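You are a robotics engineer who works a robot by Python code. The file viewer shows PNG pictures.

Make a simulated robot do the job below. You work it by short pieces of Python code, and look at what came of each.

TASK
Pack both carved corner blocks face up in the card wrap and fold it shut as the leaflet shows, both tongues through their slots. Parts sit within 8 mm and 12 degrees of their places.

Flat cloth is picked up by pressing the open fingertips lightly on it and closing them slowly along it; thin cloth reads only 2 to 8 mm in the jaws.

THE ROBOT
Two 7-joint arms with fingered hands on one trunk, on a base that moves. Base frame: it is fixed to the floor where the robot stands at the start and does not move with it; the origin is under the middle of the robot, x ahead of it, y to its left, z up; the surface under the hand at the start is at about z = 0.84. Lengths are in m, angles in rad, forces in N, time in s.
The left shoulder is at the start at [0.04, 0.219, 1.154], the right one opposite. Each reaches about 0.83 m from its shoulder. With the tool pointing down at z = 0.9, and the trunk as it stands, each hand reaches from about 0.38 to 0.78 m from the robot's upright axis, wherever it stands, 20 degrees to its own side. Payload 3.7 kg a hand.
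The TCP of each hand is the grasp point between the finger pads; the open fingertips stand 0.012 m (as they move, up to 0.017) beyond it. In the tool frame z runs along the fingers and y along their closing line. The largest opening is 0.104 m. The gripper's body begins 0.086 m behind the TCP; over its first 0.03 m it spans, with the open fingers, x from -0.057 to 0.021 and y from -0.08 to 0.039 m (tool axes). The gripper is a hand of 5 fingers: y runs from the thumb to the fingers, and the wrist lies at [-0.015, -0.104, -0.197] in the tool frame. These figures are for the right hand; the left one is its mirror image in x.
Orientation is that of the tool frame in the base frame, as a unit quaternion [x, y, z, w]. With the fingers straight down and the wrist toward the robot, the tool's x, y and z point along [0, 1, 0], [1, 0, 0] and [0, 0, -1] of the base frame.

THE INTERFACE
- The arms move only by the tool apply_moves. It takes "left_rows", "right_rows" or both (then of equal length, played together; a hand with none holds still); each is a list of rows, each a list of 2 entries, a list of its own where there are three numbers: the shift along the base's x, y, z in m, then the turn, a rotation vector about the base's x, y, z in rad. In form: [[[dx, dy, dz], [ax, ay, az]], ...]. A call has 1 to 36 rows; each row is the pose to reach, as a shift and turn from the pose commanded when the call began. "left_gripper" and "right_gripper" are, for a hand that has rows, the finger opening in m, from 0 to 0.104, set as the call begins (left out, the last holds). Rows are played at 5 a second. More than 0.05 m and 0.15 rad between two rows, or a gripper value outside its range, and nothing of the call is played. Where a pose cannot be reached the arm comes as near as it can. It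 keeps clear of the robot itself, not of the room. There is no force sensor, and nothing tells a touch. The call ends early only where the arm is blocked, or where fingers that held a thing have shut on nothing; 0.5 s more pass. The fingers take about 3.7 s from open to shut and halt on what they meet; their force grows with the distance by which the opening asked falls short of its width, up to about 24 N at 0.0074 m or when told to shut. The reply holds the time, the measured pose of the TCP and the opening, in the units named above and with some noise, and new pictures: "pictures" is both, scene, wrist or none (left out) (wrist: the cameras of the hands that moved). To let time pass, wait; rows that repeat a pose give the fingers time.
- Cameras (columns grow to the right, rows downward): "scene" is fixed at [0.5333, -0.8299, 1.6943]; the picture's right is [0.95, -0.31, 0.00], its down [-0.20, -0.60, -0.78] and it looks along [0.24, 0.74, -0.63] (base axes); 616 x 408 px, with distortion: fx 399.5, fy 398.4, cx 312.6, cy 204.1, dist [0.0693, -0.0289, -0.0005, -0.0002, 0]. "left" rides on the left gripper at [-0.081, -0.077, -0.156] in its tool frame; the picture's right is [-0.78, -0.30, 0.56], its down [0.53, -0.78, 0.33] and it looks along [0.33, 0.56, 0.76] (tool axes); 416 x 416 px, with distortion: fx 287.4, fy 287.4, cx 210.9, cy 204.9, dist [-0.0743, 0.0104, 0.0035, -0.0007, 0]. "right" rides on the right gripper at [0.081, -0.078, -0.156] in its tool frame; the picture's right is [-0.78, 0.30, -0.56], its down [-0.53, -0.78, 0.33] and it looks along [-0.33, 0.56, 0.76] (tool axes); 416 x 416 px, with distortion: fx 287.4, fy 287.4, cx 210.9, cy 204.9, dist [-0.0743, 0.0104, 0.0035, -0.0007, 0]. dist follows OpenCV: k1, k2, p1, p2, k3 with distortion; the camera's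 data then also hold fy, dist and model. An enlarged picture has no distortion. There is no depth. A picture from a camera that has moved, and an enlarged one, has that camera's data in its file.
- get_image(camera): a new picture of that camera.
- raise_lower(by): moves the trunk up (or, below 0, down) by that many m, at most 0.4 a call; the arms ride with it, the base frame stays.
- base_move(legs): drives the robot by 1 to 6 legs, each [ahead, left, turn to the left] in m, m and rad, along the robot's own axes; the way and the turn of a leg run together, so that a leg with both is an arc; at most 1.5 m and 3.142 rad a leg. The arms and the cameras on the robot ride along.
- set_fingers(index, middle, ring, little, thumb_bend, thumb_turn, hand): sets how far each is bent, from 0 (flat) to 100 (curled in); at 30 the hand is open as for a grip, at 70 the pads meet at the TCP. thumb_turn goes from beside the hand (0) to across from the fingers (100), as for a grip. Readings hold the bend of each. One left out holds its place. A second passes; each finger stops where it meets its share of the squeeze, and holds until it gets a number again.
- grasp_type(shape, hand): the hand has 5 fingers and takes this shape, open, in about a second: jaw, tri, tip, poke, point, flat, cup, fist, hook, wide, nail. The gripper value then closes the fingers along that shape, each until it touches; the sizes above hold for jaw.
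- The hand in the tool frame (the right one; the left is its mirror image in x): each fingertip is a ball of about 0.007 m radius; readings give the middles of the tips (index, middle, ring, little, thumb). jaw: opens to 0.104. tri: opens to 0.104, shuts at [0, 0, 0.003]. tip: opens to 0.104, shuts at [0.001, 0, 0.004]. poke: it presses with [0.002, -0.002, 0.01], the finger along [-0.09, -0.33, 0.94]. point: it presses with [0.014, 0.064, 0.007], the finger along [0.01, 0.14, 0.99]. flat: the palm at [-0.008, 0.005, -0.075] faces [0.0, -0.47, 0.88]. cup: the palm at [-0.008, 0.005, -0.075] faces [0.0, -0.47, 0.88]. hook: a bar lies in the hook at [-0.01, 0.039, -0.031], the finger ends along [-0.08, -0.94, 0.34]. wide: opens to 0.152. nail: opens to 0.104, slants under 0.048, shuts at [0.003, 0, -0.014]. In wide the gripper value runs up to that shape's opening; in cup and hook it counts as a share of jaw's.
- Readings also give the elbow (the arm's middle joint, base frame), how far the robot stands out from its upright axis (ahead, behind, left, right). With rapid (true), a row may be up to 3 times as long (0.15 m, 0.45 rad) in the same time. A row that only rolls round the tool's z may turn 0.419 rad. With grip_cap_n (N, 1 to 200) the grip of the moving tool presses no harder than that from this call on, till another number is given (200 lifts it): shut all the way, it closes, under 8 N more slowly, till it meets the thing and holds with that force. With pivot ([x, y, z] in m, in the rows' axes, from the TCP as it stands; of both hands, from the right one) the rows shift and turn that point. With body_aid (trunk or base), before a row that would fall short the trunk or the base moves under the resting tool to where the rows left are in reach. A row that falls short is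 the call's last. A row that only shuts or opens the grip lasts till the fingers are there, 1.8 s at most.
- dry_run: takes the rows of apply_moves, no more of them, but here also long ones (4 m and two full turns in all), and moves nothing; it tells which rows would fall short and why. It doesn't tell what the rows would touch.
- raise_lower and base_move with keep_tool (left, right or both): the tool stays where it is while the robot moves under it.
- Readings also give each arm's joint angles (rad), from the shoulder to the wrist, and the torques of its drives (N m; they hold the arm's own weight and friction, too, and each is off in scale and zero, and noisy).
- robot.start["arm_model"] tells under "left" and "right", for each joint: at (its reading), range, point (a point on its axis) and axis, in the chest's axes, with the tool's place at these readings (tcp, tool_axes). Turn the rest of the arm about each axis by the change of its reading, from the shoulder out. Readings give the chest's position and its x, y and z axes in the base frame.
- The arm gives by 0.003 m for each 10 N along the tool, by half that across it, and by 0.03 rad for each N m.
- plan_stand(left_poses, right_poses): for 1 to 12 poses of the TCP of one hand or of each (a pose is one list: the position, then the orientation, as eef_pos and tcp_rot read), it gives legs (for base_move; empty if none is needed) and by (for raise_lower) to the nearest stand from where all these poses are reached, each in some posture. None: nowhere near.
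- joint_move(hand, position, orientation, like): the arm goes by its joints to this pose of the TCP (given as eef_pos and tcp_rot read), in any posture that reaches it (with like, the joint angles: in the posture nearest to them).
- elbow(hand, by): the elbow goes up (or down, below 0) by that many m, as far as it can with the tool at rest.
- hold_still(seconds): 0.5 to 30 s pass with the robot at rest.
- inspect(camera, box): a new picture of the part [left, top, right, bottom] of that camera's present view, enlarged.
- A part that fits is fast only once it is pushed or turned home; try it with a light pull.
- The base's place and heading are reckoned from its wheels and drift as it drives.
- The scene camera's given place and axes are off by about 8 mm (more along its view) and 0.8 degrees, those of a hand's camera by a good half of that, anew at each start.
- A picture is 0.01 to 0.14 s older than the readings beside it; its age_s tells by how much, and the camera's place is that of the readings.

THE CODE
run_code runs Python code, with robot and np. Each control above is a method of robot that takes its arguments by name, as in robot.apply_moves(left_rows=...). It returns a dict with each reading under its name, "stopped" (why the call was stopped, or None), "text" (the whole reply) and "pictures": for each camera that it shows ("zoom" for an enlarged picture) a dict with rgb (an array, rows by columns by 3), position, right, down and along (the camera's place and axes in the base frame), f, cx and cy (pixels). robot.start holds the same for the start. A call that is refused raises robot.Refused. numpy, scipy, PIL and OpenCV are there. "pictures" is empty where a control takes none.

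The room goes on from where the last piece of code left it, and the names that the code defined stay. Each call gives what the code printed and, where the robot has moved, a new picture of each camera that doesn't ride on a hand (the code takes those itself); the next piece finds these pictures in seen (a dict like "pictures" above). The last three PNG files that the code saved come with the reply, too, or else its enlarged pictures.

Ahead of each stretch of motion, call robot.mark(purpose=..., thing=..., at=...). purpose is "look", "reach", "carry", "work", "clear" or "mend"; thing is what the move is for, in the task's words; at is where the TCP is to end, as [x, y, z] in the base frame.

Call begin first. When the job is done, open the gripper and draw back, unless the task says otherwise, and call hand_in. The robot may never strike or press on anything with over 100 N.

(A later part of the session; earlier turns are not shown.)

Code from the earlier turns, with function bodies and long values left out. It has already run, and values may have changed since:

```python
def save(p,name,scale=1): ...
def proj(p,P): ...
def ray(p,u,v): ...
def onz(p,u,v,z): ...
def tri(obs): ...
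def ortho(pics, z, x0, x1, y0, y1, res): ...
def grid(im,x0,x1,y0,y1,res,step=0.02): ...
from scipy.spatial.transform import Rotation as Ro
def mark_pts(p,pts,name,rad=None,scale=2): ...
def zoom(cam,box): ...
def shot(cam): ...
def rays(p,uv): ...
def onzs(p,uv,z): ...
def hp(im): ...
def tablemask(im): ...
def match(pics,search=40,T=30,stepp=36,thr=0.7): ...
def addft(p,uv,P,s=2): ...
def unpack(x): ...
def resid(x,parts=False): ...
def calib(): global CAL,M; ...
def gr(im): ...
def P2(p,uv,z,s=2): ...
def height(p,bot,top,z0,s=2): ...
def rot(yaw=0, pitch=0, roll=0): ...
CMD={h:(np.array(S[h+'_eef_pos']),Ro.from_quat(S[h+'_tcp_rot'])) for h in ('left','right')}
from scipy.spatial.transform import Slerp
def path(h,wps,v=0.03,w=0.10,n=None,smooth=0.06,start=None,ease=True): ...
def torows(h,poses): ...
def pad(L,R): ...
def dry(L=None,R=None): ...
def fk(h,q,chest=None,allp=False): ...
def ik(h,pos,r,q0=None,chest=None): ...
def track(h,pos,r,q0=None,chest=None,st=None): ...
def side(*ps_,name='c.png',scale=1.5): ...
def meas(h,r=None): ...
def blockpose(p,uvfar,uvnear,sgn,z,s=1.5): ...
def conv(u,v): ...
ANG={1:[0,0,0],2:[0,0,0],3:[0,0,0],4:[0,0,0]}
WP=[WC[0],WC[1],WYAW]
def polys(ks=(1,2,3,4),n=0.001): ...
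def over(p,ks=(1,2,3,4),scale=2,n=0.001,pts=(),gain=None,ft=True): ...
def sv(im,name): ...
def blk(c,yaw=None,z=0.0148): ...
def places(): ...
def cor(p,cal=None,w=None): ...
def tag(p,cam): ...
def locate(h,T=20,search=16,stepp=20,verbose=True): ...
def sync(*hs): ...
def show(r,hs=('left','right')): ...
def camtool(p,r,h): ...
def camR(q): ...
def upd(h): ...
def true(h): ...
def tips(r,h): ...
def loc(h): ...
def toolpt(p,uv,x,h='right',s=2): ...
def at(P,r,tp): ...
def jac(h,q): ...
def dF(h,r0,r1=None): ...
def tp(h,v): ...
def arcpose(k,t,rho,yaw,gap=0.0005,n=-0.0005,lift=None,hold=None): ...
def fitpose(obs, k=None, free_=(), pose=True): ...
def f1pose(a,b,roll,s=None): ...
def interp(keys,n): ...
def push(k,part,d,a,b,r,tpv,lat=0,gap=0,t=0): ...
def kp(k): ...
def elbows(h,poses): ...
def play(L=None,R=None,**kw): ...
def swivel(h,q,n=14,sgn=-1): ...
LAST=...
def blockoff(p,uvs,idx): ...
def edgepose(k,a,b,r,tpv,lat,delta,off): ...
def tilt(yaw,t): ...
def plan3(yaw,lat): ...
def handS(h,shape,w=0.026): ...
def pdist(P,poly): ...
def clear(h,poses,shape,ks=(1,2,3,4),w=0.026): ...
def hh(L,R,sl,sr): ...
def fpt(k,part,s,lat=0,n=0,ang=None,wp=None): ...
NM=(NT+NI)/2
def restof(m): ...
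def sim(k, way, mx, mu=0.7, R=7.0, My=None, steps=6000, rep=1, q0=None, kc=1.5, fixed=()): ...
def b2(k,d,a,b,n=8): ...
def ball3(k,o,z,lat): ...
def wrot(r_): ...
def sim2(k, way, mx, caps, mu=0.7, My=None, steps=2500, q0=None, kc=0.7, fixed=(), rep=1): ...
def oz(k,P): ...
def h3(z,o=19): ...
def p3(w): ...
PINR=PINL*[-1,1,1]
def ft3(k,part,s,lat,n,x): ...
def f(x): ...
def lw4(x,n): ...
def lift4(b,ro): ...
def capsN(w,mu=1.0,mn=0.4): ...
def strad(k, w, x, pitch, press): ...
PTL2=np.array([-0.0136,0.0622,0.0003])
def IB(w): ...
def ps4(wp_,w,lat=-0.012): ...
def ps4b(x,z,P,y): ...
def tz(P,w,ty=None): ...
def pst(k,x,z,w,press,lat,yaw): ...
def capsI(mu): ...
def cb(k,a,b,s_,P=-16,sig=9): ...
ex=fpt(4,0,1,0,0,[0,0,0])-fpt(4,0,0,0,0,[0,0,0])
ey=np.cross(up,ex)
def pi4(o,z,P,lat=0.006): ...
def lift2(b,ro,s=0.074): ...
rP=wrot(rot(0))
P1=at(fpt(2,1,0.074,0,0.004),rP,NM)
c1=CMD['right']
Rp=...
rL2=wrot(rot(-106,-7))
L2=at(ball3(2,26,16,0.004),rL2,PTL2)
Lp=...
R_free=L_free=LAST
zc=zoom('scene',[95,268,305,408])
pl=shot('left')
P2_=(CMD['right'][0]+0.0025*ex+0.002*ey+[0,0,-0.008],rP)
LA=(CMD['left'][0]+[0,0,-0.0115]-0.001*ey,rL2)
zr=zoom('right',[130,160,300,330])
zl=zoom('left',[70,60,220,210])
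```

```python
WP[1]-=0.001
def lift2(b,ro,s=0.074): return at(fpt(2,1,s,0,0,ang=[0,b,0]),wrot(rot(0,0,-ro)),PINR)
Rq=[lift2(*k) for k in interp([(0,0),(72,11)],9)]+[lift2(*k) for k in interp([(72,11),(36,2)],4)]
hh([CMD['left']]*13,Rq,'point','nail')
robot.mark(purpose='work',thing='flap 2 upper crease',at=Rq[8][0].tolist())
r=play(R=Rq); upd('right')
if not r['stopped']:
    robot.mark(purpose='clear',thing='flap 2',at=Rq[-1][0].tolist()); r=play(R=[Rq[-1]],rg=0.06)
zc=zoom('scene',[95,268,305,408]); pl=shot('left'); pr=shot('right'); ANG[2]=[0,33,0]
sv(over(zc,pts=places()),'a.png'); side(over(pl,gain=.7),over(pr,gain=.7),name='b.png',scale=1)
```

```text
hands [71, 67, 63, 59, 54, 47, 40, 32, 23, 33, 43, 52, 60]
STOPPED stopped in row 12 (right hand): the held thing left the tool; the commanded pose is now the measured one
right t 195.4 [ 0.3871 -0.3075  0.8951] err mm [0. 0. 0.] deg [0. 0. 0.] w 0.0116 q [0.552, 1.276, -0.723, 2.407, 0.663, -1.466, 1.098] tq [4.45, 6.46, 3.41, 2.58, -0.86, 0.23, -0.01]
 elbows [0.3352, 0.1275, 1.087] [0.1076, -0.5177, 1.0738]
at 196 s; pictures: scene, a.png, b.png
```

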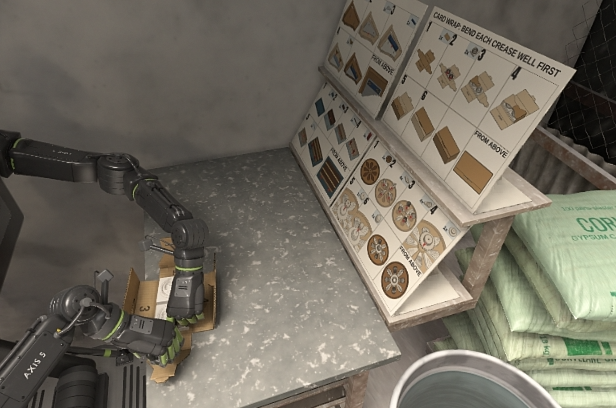

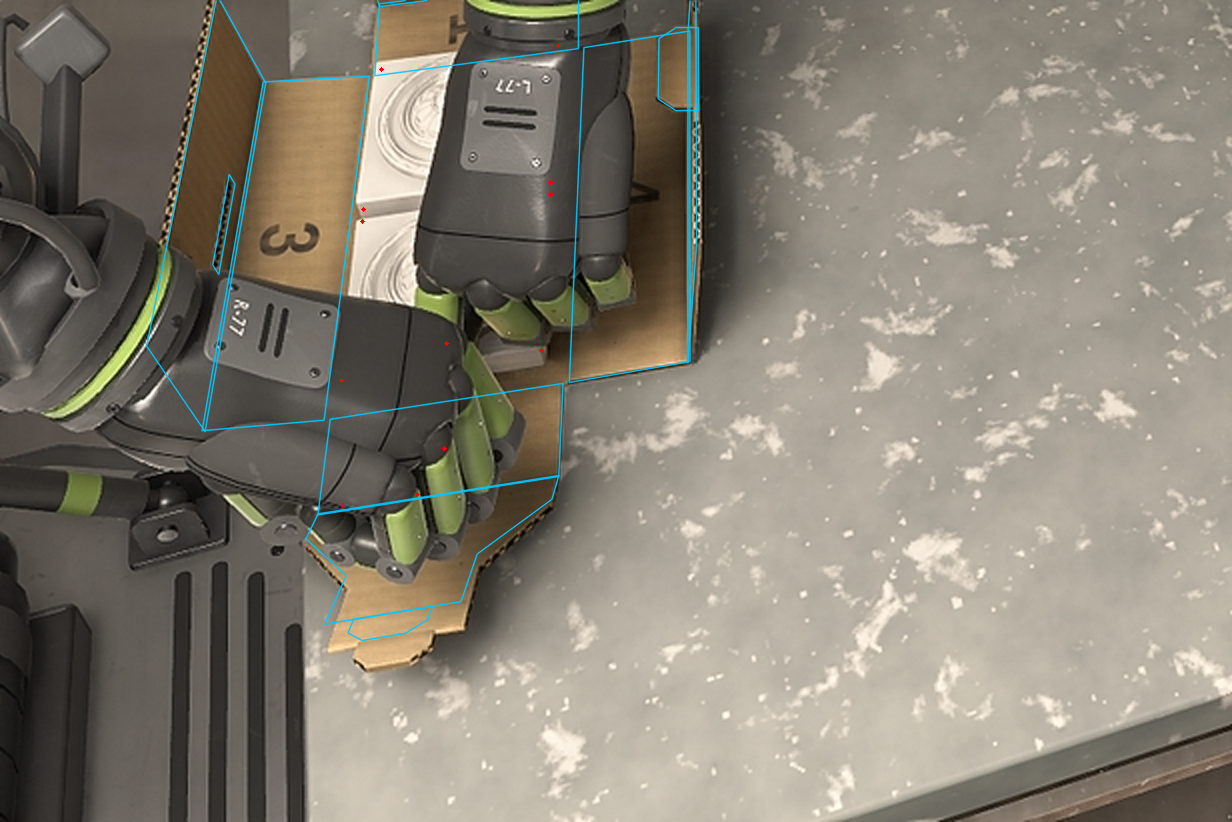

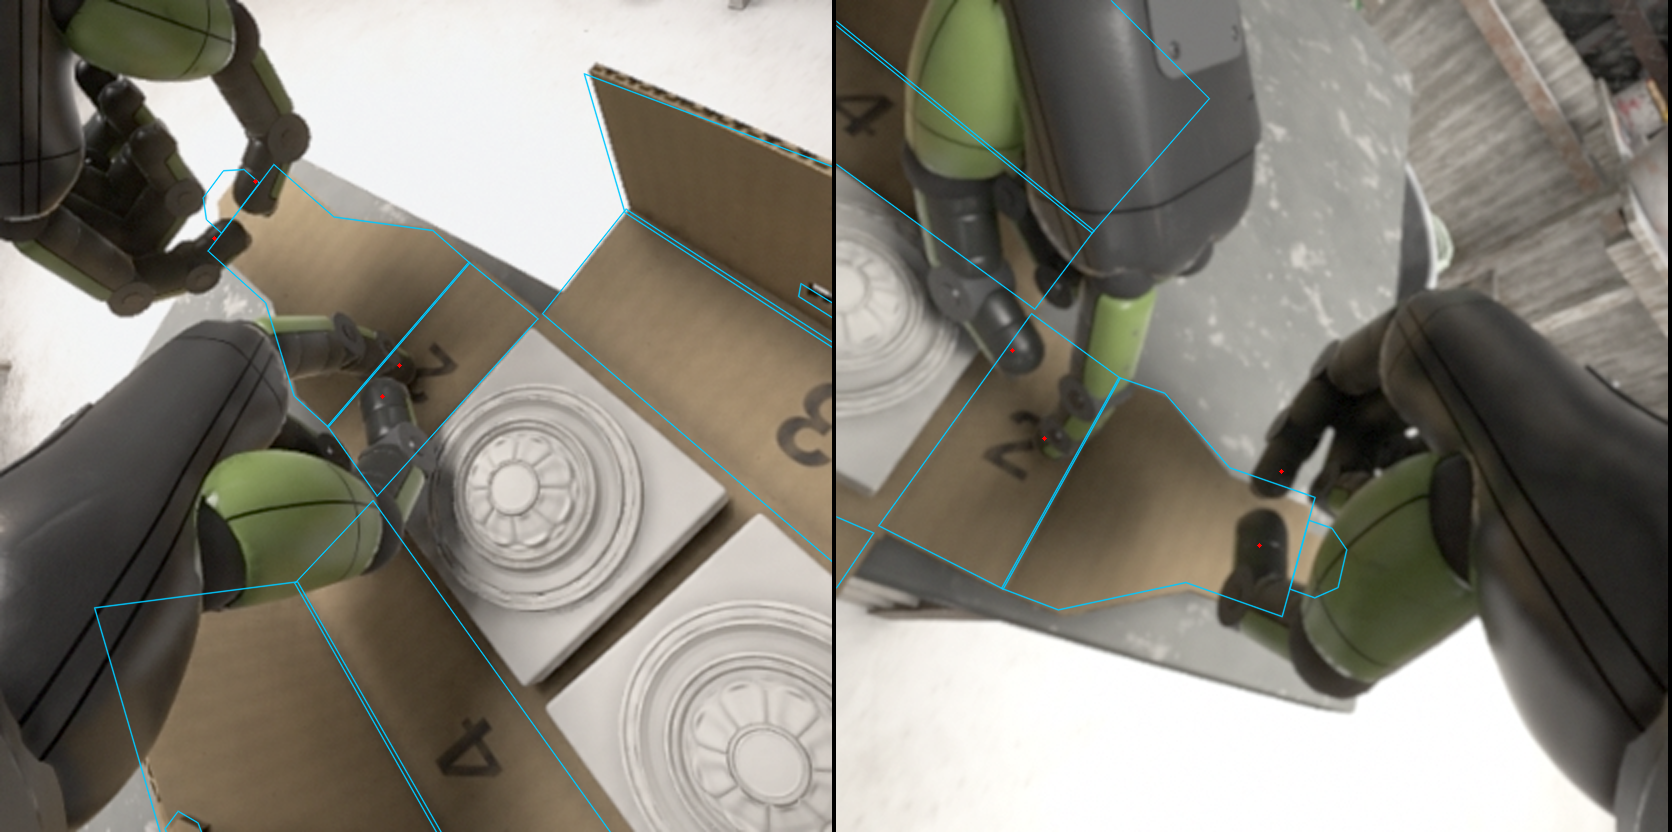

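```python
fitpose([(zc,(329,651),(2,1,0.0887,-0.023,0)),(zc,(466,630),(2,1,0.0887,0.023,0)),(zc,(368,671),(2,2,0.016,-0.0072,0)),(zc,(412,664),(2,2,0.016,0.0072,0)),(zc,(565,384),(2,0,0,0.045,0.001)),(pl,(268,307),(2,1,0.0547,0.023,0.001)),(pl,(336,219),(2,1,0.0547,-0.023,0.001)),(pr,(1060-836,613),(2,1,0.0198,-0.045,0.001)),(pr,(1187-836,590),(2,1,0.0547,-0.023,0.001))],k=2,free_=(1,2))
sync('right')
def TB_(w): return np.array([0.0015,-(w/2e3+0.0073),-0.0148])
def ps2(o,z,Q,w=36,lat=0.0): return at(ball3(2,o,z,lat),wrot(rot(90,-Q)),TB_(w))
S0=ps2(157,56,0); c1=CMD['right']
Rp=path('right',[((c1[0]+S0[0])/2+[0,-0.012,0.012],Slerp([0,1],Ro.concatenate([c1[1],S0[1]]))(0.5)),S0],n=14)
clear('right',Rp,'nail',ks=(2,3),w=0.036); hh([CMD['left']]*14,Rp,'point','nail'); E,q,wo=elbows('right',Rp); print(E[[0,4,8,-1]],q,wo)
hh([CMD['left']]*3,[ps2(143,9.5,1),ps2(128,15,8),ps2(124,8,0)],'point','nail'); dry(R=Rp)
```

```text
WP [ 0.409  -0.133  -7.5425] ang [ 0.  27.1  2.5] res [ 0.3  0.4  0.  -0.3 -0.1  0.1 -0.3 -0.  -0.6  0.1  0.6 -1.6  0.1  0.3  0.5 -0.8 -0.2 -1.3]
 clear 2 [35, 33, 30, 27, 24, 22, 20, 18, 16, 14, 14, 14, 12, 12]
 clear 3 [86, 91, 100, 112, 124, 131, 131, 127, 122, 118, 114, 111, 110, 110]
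 clear tab [62, 63, 63, 64, 65, 66, 66, 63, 60, 57, 53, 50, 49, 48]
 hands [44, 44, 45, 46, 48, 51, 53, 54, 55, 57, 56, 57, 57, 58]
[[ 0.1055 -0.5224  1.0766]
 [ 0.0601 -0.5391  1.1494]
 [ 0.0622 -0.5389  1.1462]
 [ 0.0987 -0.5283  1.096 ]] [ 0.5927  1.3445 -0.6894  1.7431  1.9781 -1.2692 -1.2354] 0.006564685390357887
 hands [31, 14, 13]
every row is in reach
right fingertips at the last pose, as now bent (base frame): [[0.379, -0.345, 0.893], [0.39, -0.355, 0.927], [0.406, -0.362, 0.935], [0.417, -0.365, 0.942], [0.378, -0.363, 0.895]]
at 196 s; pictures: scene
```

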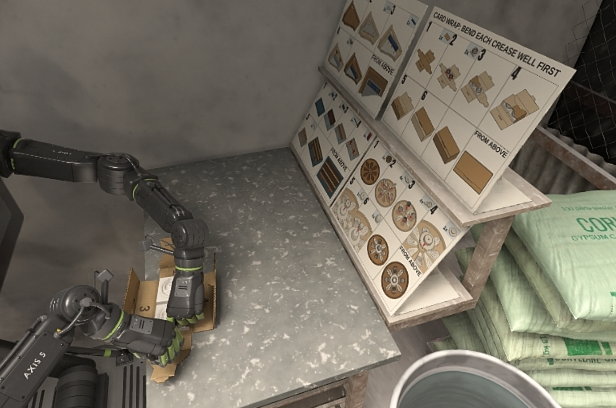

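```python
def capsT(w,mu=1.1,mn=0.4):
    t=-(w+14); m=-(w/2+7.3)
    return [((0,0),(22,6),7.7,mu),((22,6),(20,38),9.5,mu),((-4.8,-8.5),(3,-6.8),0.5,mn),((t+4.6,-9.1),(t-3,-6.8),0.5,mn),((t,-0.8),(t-15,4),7,mu),((m-4,16.2),(m-33,15.2),9,mu)]
way=[(154,54,0),(149,43,0),(145,36,0),(139,32,0),(140,26,0),(142.5,17,0),(143.4,10,1)]
for mu in (1.1,0.7): sim3(2,way,[10,62,0],capsT(44,mu),kc=1,fixed=(0,),steps=1500,q0=[0,27,2.5])
```

```text
(149,43,0) ang [ 0. 27.  0.] H=0.0/0.0 V=0.0/0.0 
(145,36,0) ang [-0. 27.  0.] H=-0.0/0.0 V=-0.0/0.0  [c3 l1 ball s=57 N=0.0 f=-0.4]
(139,32,0) ang [-0. 26.  0.] H=-0.0/0.0 V=-0.0/0.0  [c3 l1 ball s=50 N=0.0 f=-0.4]
(140,26,0) ang [-0. 19.  4.] H=0.1/0.1 V=-0.6/0.0  [c0 l2 ball s=12 N=0.3 f=-0.1] [c3 l1 ball s=48 N=0.8 f=-0.4]
(142,17,0) ang [-0. 10. 42.] H=-0.2/0.1 V=-2.4/0.0  [c0 l2 ball s=11 N=1.2 f=-1.1] [c3 l1 ball s=48 N=4.3 f=-0.1]
(143,10,1) ang [-0.  0. 71.] H=-0.3/0.0 V=-2.2/0.0  [c0 l2 ball s=14 N=0.9 f=-1.1] [c3 l1 ball s=48 N=3.5 f=0.2]
  => ang [-0.  0. 71.] max [20. 62. 71.]
(149,43,0) ang [ 0. 27.  0.] H=0.0/0.0 V=0.0/0.0 
(145,36,0) ang [-0. 27.  0.] H=-0.0/0.0 V=-0.0/0.0  [c3 l1 ball s=57 N=0.0 f=-0.4]
(139,32,0) ang [-0. 26.  0.] H=-0.0/0.0 V=-0.0/0.0  [c3 l1 ball s=50 N=0.0 f=-0.4]
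(140,26,0) ang [-0. 19.  4.] H=0.1/0.1 V=-0.6/0.0  [c0 l2 ball s=12 N=0.3 f=-0.1] [c3 l1 ball s=48 N=0.8 f=-0.4]
(142,17,0) ang [-0. 10. 43.] H=-0.1/0.1 V=-2.2/0.0  [c0 l2 ball s=11 N=1.3 f=-0.7] [c3 l1 ball s=48 N=3.7 f=-0.0]
(143,10,1) ang [-0.  0. 72.] H=-0.2/0.0 V=-2.0/0.0  [c0 l2 ball s=15 N=0.9 f=-0.7] [c3 l1 ball s=48 N=2.9 f=0.3]
  => ang [-0.  0. 72.] max [20. 62. 72.]
at 196 s; pictures: none, as the robot has not moved
```

```python
S0=ps2(155,55,0,44); c1=CMD['right']
Rp=path('right',[((c1[0]+S0[0])/2+[0,-0.012,0.012],Slerp([0,1],Ro.concatenate([c1[1],S0[1]]))(0.5)),S0],n=14)
clear('right',Rp,'nail',ks=(2,),w=0.044)
robot.mark(purpose='reach',thing='tongue of flap 2',at=S0[0].tolist())
r=play(R=Rp,rg=0.044,grip_cap_n=12); loc('right'); R_free=LAST
zc=zoom('scene',[95,268,305,408]); pl=shot('left'); pr=shot('right')
sv(over(zc,pts=places()),'a.png'); side(over(pl,gain=.7),over(pr,gain=.7),name='b.png',scale=1)
print([oz(2,t) for t in tips(LAST,'right')[[0,4]]],oz(2,tips(LAST,'left')[0]), np.array(LAST['right_fingertips'])[[0,4]])
```

```text
clear 2 [35, 33, 30, 27, 25, 23, 21, 18, 15, 14, 13, 13, 13, 13]
 clear tab [62, 63, 63, 64, 65, 65, 65, 63, 59, 56, 52, 50, 48, 47]
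right t 199.0 [ 0.3809 -0.3449  0.8792] err mm [-1.5  0.7 -0.6] deg [0.1 0.3 0.3] w 0.044 q [0.574, 1.33, -0.653, 1.756, 1.96, -1.285, -1.213] tq [5.44, 7.52, 4.06, 1.75, 0.64, 0.3, -0.02]
 elbows [0.3368, 0.128, 1.0862] [0.1006, -0.5247, 1.0906]
right locate n 127 mm [ 3.  -1.5 -0.4] deg [ 0.05 -0.13  0.03] med res 0.25
right t 199.0 [ 0.3839 -0.3452  0.8787] err mm [ 1.5  0.4 -1.1] deg [0.3 0.3 0.3] w 0.044 q [0.574, 1.33, -0.653, 1.756, 1.96, -1.285, -1.213] tq [5.44, 7.52, 4.06, 1.75, 0.64, 0.3, -0.02]
 tips [[0.3861, -0.3164, 0.8929], [0.3796, -0.3741, 0.8935]]
[array([96.3, 53.3,  1.3]), array([154.4,  54. ,   2.5])] [27.3  9.2  1.7] [[ 0.0016  0.0289 -0.0141]
 [ 0.0007 -0.0292 -0.015 ]]
at 199 s; pictures: scene, a.png, b.png
```

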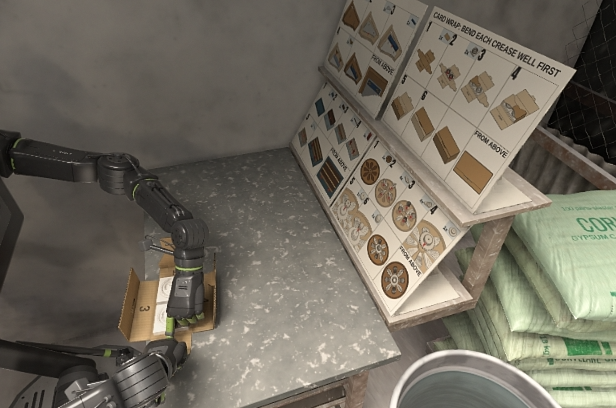

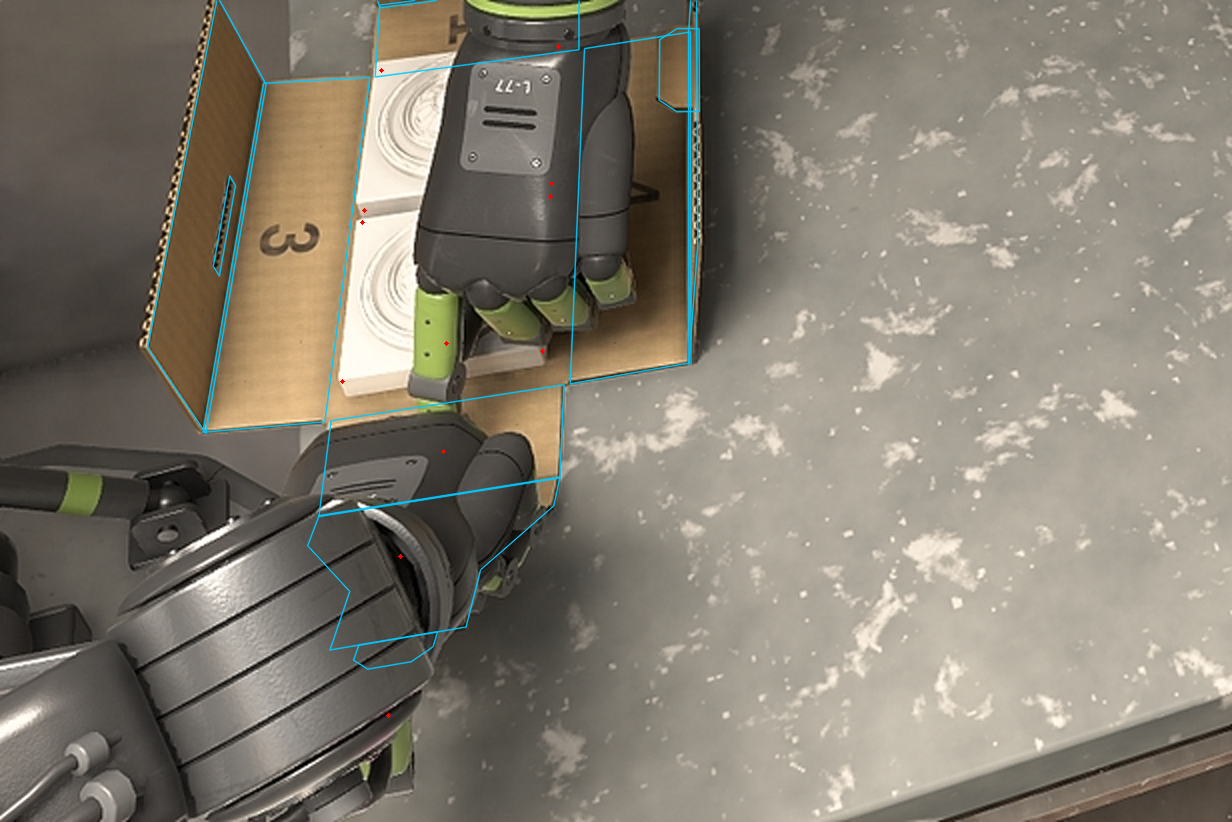

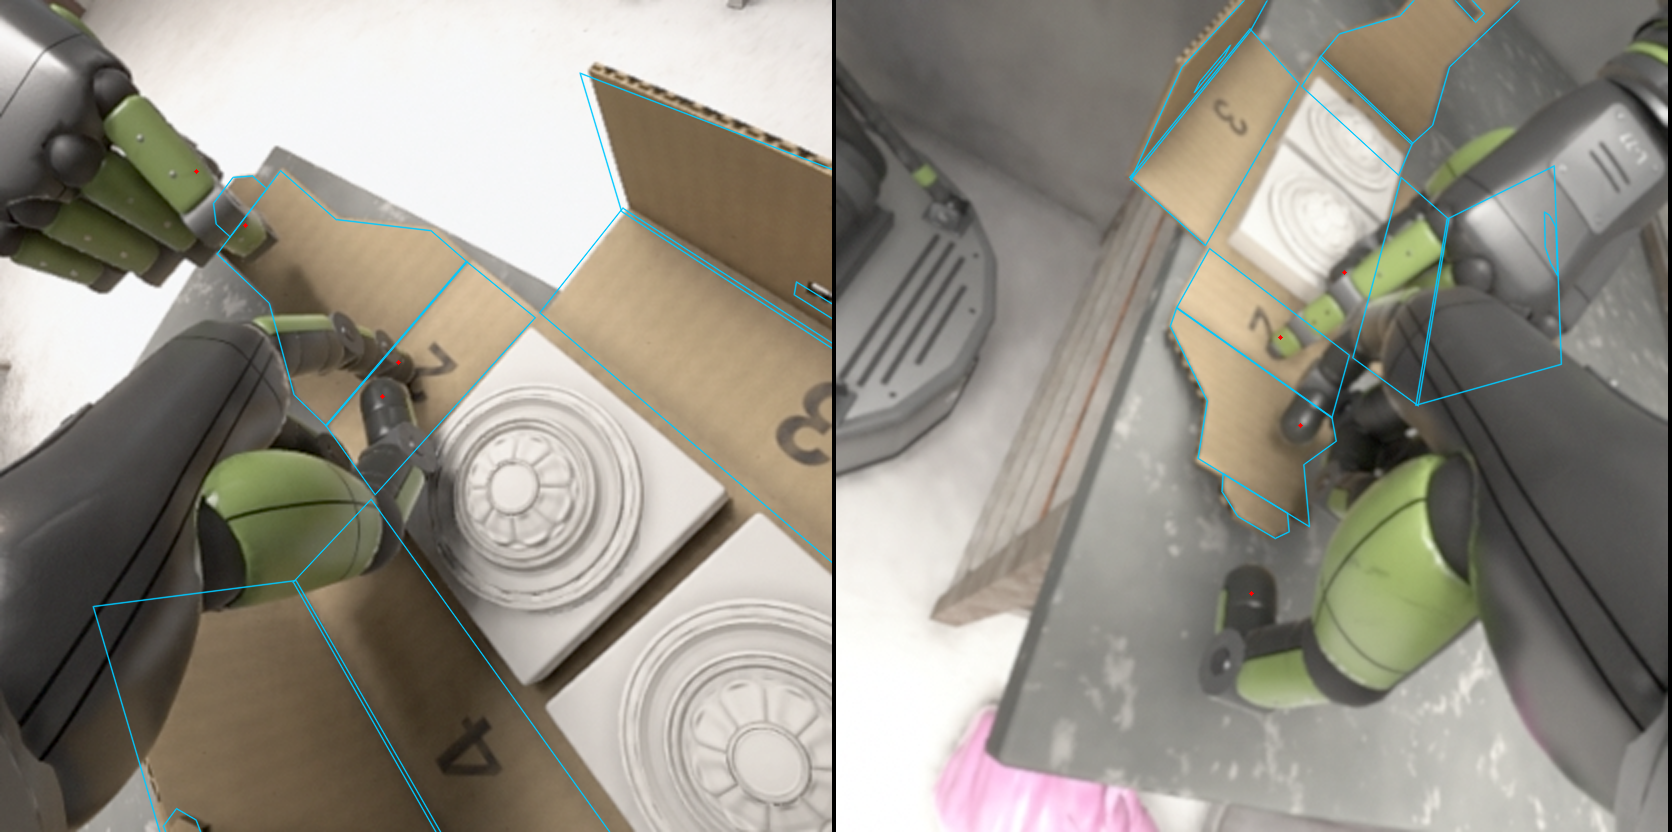

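```python
sync('right')
Rp=path('right',[ps2(*w,44) for w in [(149,43,0),(145,36,0),(139,32,0),(140,26,0),(142.5,17,0),(143.4,10.3,1)]],n=9,smooth=0.03)
robot.mark(purpose='work',thing='tongue of flap 2',at=ps2(124,8,0,28)[0].tolist())
r=play(R=Rp); print(dF('right',R_free)); upd('right')
pl=shot('left'); zr=zoom('right',[130,160,300,330]); ANG[2]=[0,0,70]
side(over(pl,gain=.7),over(zr,gain=.6),name='b.png',scale=1)
print([oz(2,t) for t in tips(LAST,'right')[[0,4]]],oz(2,tips(LAST,'left')[0]), np.array(LAST['right_fingertips'])[[0,4]])
```

```text
right t 201.2 [ 0.3838 -0.333   0.837 ] err mm [-0.1  1.3  2.4] deg [ 0.7 -0.   0.2] w 0.0431 q [0.515, 1.278, -0.689, 1.745, 1.89, -1.204, -1.23] tq [4.41, 7.55, 3.5, 1.81, 0.34, 0.6, -0.13]
 elbows [0.3368, 0.128, 1.0862] [0.1057, -0.5181, 1.0726]
[-1.4 -0.4  3. ]
[array([85.7, 10. , -1.3]), array([144.7,  10.5,  -1.1])] [26.6 10.   2. ] [[ 0.0016  0.0289 -0.0141]
 [ 0.0017 -0.0301 -0.0143]]
at 201 s; pictures: scene, b.png
```

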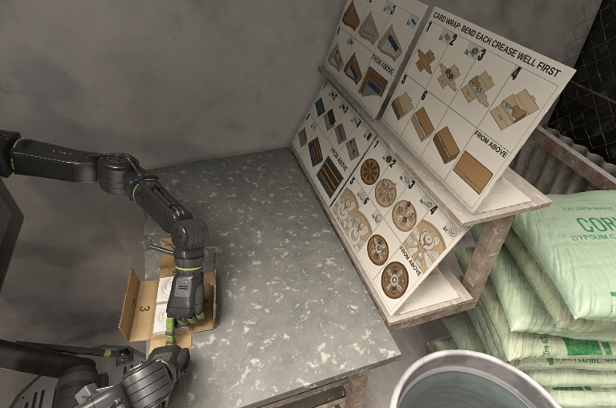

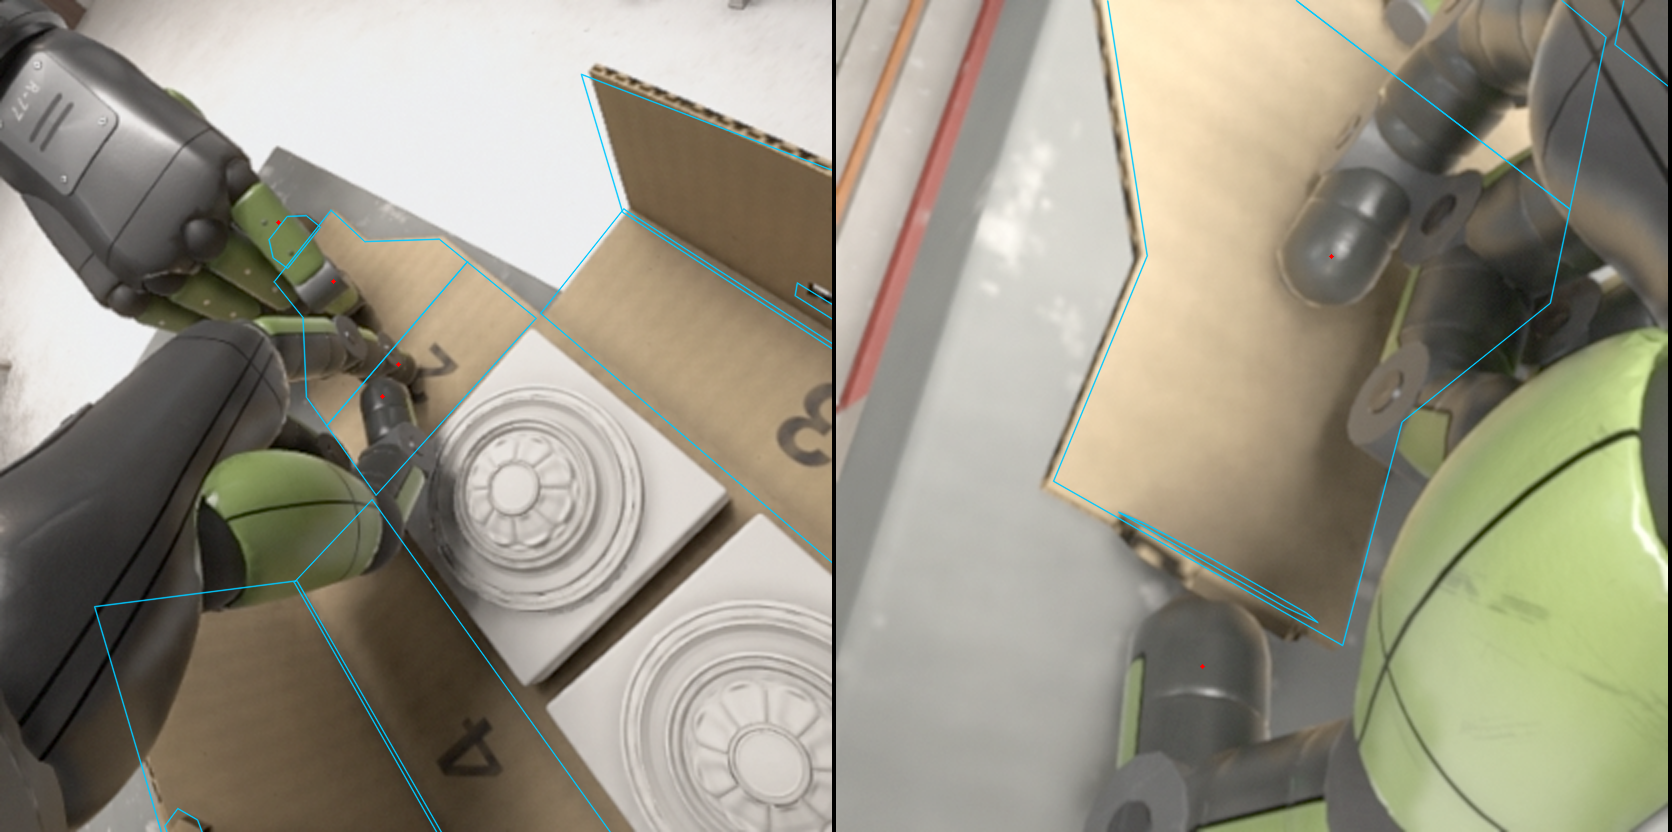

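```python
def ps2b(o,z,w,zi=8.7): return ps2(o,z,np.degrees(np.arcsin((z-0.7-zi)/(w+14.2))),w,lat=0.0)
r=play(R=[ps2b(139,12.3,38),ps2b(134,14.5,32),ps2b(132,15.5,32)],rg=0.032); print(dF('right',R_free)); upd('right')
zr1=zoom('right',[130,160,300,330]); i1=over(zr1,gain=.6,ks=())
print([oz(2,t) for t in tips(LAST,'right')[[0,4]]], np.array(LAST['right_fingertips'])[[0,4]])
pl=shot('left'); ANG[2]=[0,0,115]; side(over(pl,gain=.7),i1,name='b.png',scale=1)
```

```text
STOPPED stopped in row 3 (right hand): the held thing left the tool; the commanded pose is now the measured one
right t 202.6 [ 0.3846 -0.3321  0.838 ] err mm [0. 0. 0.] deg [0. 0. 0.] w 0.032 q [0.585, 1.246, -0.724, 1.805, 1.737, -1.264, -1.084] tq [5.35, 6.11, 3.79, 2.13, 0.69, 0.44, -0.07]
 elbows [0.3368, 0.128, 1.0862] [0.1132, -0.5146, 1.0708]
[-0.6 -1.5  1.6]
[array([87.8,  9.4,  1. ]), array([134.4,  17.2,   0.4])] [[ 0.0014  0.0221 -0.0134]
 [ 0.0021 -0.0251 -0.0154]]
at 203 s; pictures: scene, b.png
```

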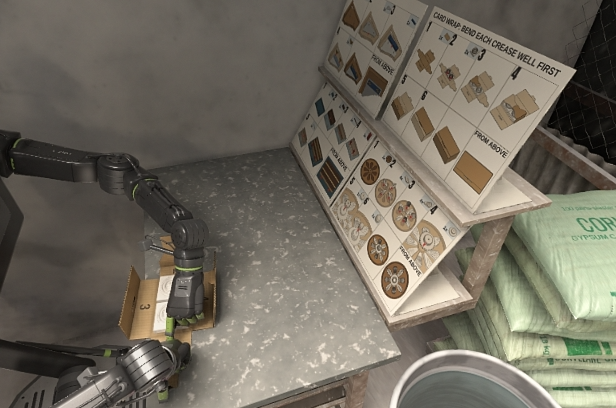

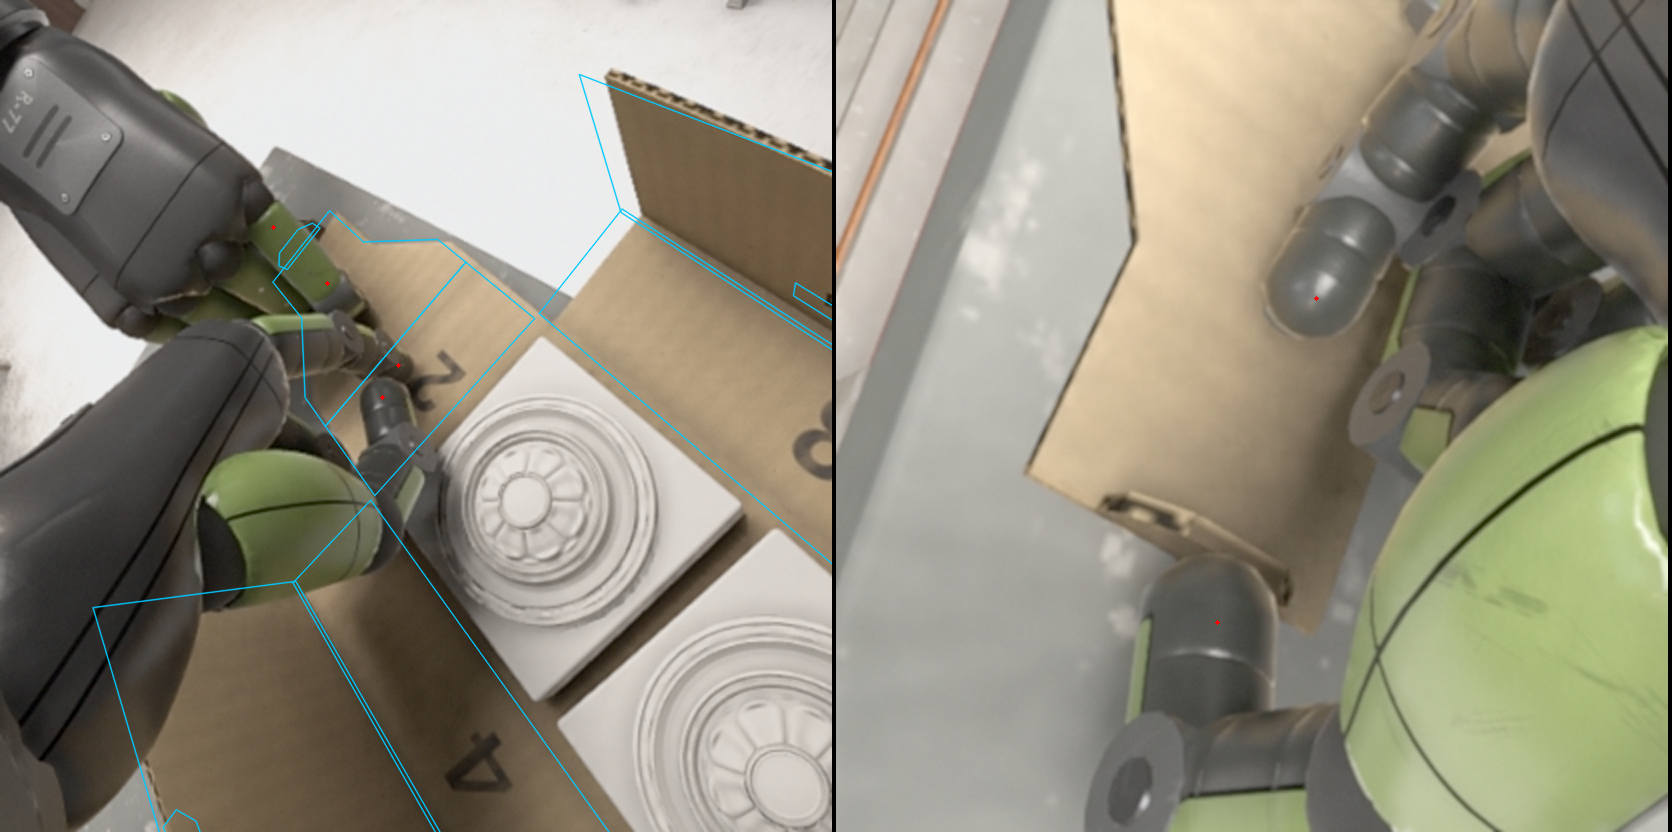

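```python
ANG[2]=[0,1,88]; pr=shot('right'); zc=zoom('scene',[95,268,305,408])
fitpose([(zr1,(1027-836,471),(2,1,0.0887,-0.023,0.001)),(zr1,(1312-836,630),(2,1,0.0887,0.023,0.001)),(zr1,(1137-836,240),(2,1,0.0547,-0.023,0.001)),(zr1,(1190-836,520),(2,2,0.016,-0.0072,0)),(pl,(555,321),(3,0,0,-0.0885,0.001))],k=2,free_=(2,))
print([oz(2,t) for t in tips(LAST,'right')[[0,4]]],oz(2,tips(LAST,'left')[0]),dF('left',L_free)); show(LAST,['left'])
sv(over(zc,pts=places()),'a.png'); side(over(pr,gain=.7),over(zr1,gain=.6),name='b.png',scale=1)
```

```text
WP [ 0.4087 -0.1277 -7.4587] ang [ 0.   1.  87.5] res [ 0.1 -0.8  0.6 -0.4 -0.4 -0.5 -0.1 -0.  -1.8 -0.7]
[array([92.9,  9.4,  1.7]), array([139.5,  17.2,   1.1])] [31.3  9.7  2.8] [0.3 0.4 0.5]
left t 202.6 [ 0.4335 -0.1961  0.8552] err mm [-0.1 -1.4  3.4] deg [-0.8  0.9  0.4] w 0.0959 q [1.344, -0.229, -1.527, 0.887, 1.785, -1.171, -0.967] tq [13.95, -1.32, 4.02, 3.17, 0.4, 0.33, 0.16]
at 203 s; pictures: a.png, b.png
```

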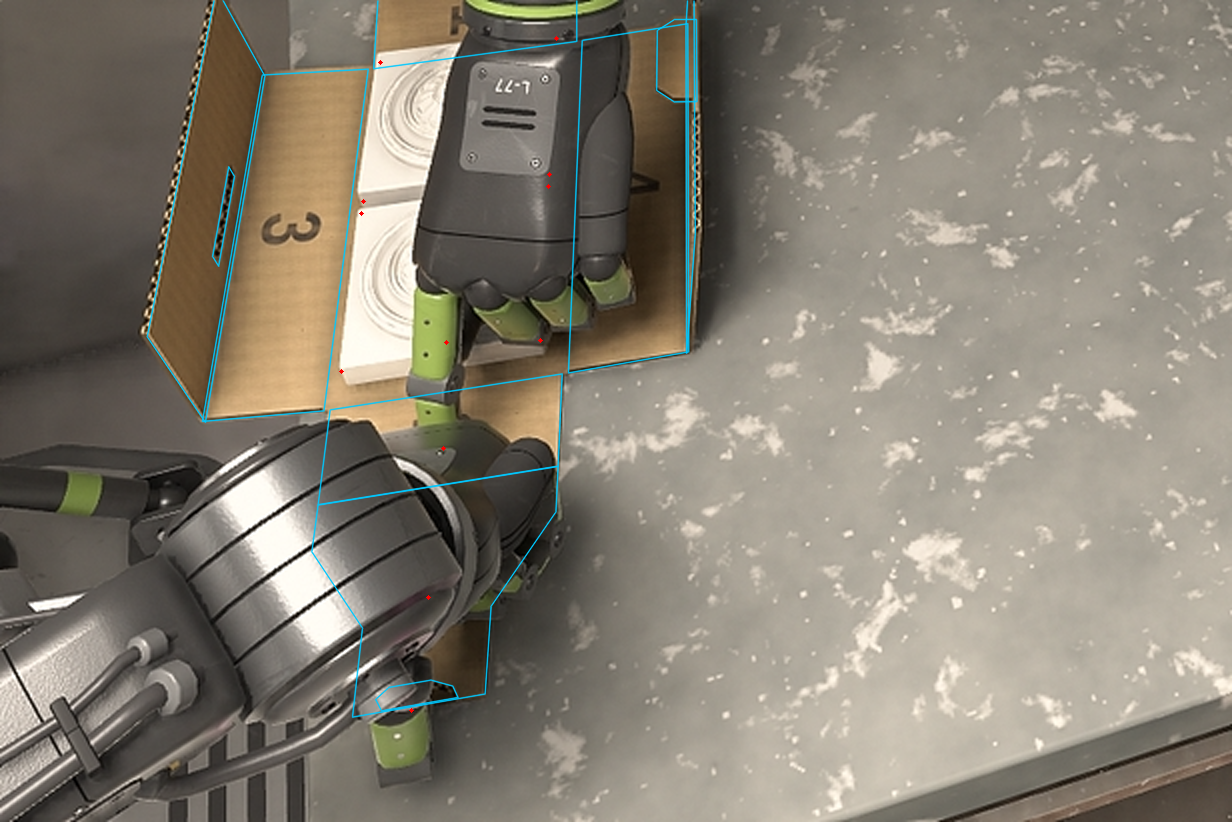

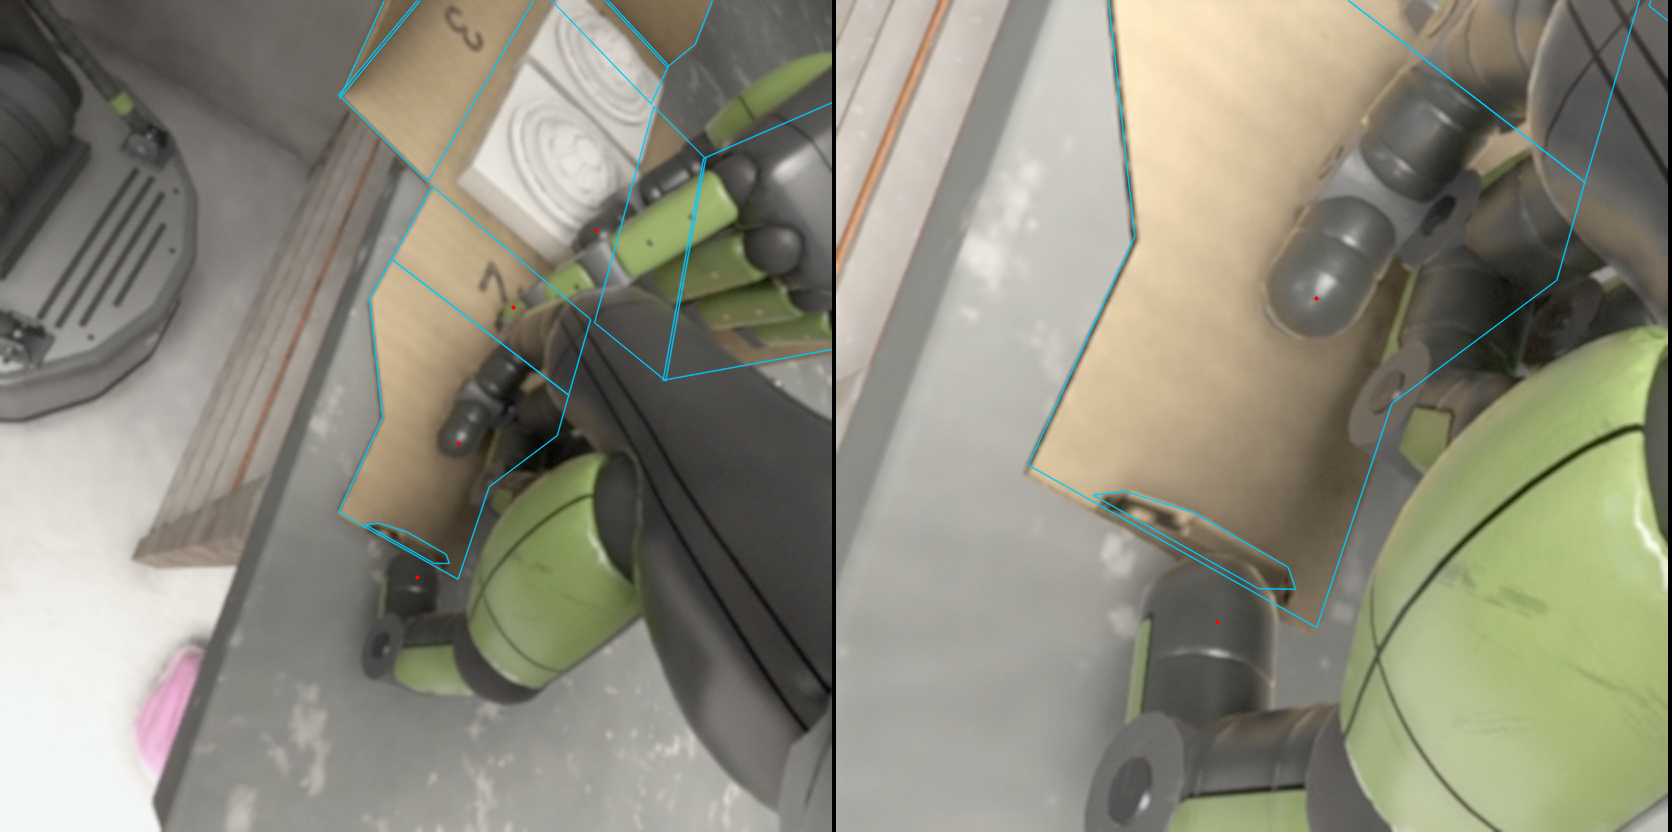

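```python
sync('left','right'); cl=CMD['left']
r=play(L=[(cl[0]+[0,0,-0.002],cl[1]),(cl[0]+[0,0,-0.004],cl[1])],R=[ps2b(137.5,15.5,32,8.2),ps2b(136.5,15,32,7.6)],quiet=True)
r=play(R=[ps2b(131.5,15,27,7.6),ps2b(127.5,14.3,23,7.6),ps2b(125.5,13.3,23,7.6)],rg=0.023); print(dF('right',R_free),dF('left',L_free)); upd('right')
zr1=zoom('right',[130,160,300,330]); ANG[2]=[0,0,140]; pl=shot('left')
print([oz(2,t) for t in tips(LAST,'right')[[0,4]]], np.array(LAST['right_fingertips'])[[0,4]])
side(over(pl,gain=.7),over(zr1,gain=.6),name='b.png',scale=1)
```

```text
elbows [0.3352, 0.1285, 1.0863] [0.1132, -0.5146, 1.0708]
STOPPED stopped in row 3 (right hand): the held thing left the tool; the commanded pose is now the measured one
right t 205.5 [ 0.3826 -0.3245  0.8388] err mm [0. 0. 0.] deg [0. 0. 0.] w 0.0241 q [0.586, 1.239, -0.726, 1.827, 1.717, -1.26, -1.052] tq [4.82, 5.37, 3.07, 2.14, 0.33, 0.54, -0.04]
 elbows [0.3383, 0.1293, 1.0867] [0.1182, -0.5163, 1.0661]
[-1.6 -1.8  4.8] [0.2 0.  0.6]
[array([88.2,  9.6, -2.6]), array([130. ,  15.5,  -1.6])] [[ 0.0023  0.0204 -0.0134]
 [ 0.0013 -0.0218 -0.0139]]
at 205 s; pictures: scene, b.png
```

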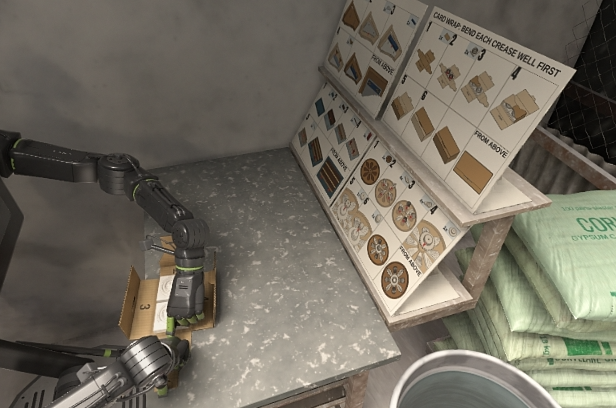

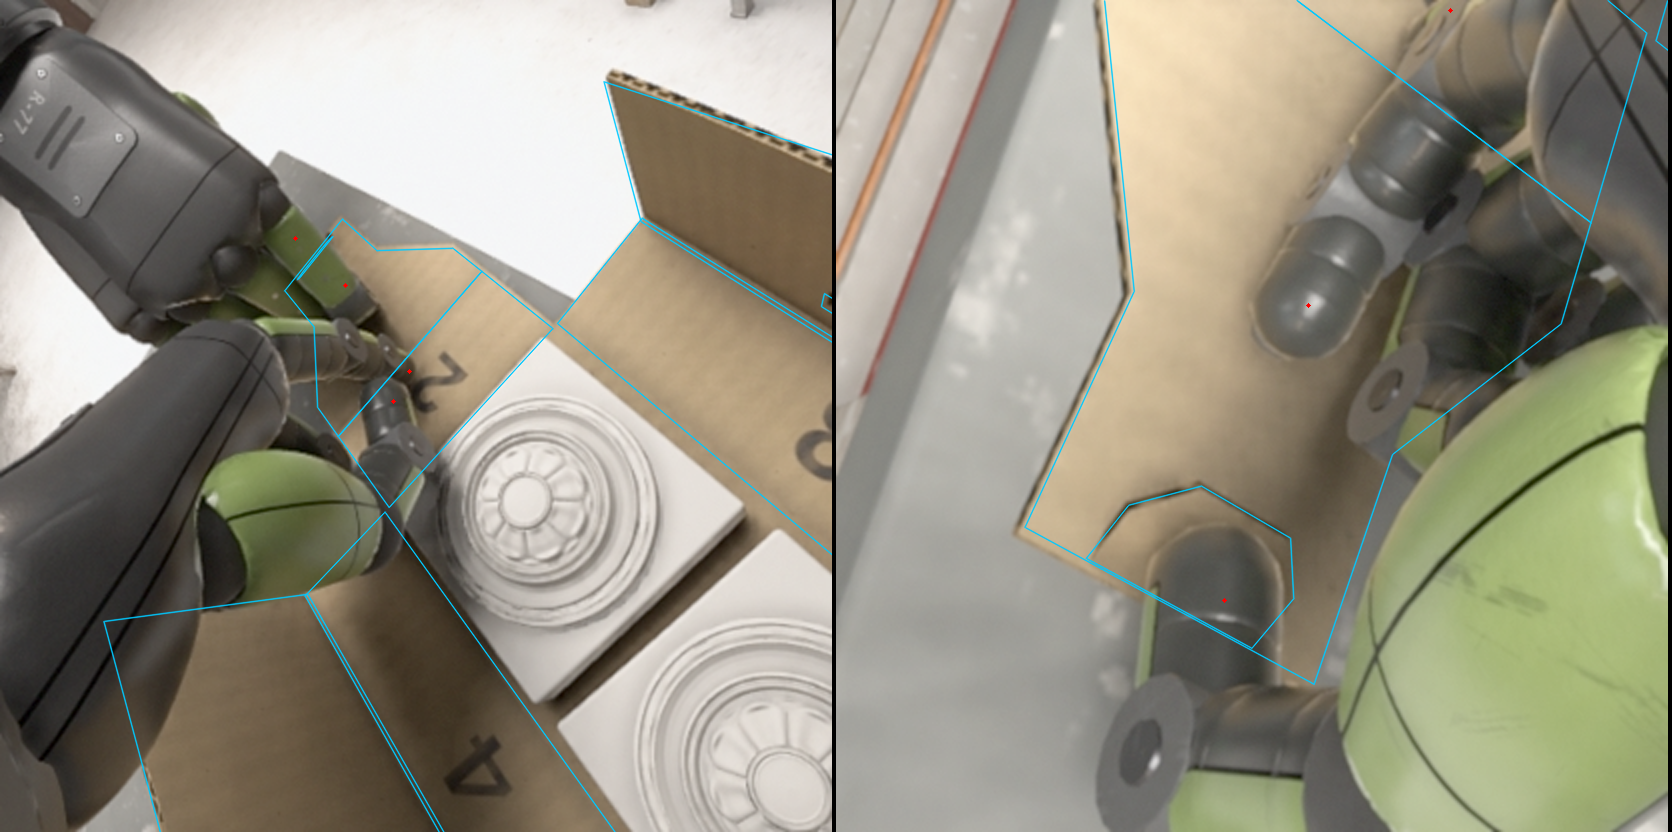

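```python
sync('left','right'); cl=CMD['left']
r=play(L=[(cl[0]+[0,0,-0.004],cl[1])],R=[ps2b(126,13.3,23,7.6),ps2b(124.5,11.5,23,7.6),ps2b(124.5,9,23,7.8),ps2b(125,6.8,23,8.2)]); print(dF('right',R_free),dF('left',L_free)); upd('right')
zr1=zoom('right',[130,160,300,330]); ANG[2]=[0,0,172]; pl=shot('left')
print([oz(2,t) for t in tips(LAST,'right')[[0,4]]], np.array(LAST['right_fingertips'])[[0,4]])
side(over(zr1,gain=.6,ks=()),over(zr1,gain=.6,n=-0.001),name='b.png',scale=1)
```

```text
left t 206.8 [ 0.4336 -0.1954  0.8535] err mm [0.5 0.1 3.4] deg [-1.8  1.4  0.3] w 0.0 q [1.328, -0.223, -1.513, 0.876, 1.791, -1.169, -0.99] tq [12.06, -0.96, 2.72, 3.41, 0.08, 0.09, 0.04]
right t 206.8 [ 0.3865 -0.32    0.834 ] err mm [1.5 0.2 1.4] deg [ 0.1 -0.1  0.1] w 0.0237 q [0.49, 1.253, -0.668, 1.735, 1.93, -1.183, -1.255] tq [3.53, 5.25, 2.21, 2.05, 0.16, 0.59, -0.09]
 elbows [0.3349, 0.1274, 1.0844] [0.1069, -0.515, 1.0671]
[-1.8 -2.9  7.6] [0.7 0.3 4.9]
[array([85.6, 11.3,  0.1]), array([123.8,  12. ,   0.9])] [[ 0.0023  0.0204 -0.0134]
 [ 0.0015 -0.0177 -0.0162]]
at 207 s; pictures: scene, b.png
```

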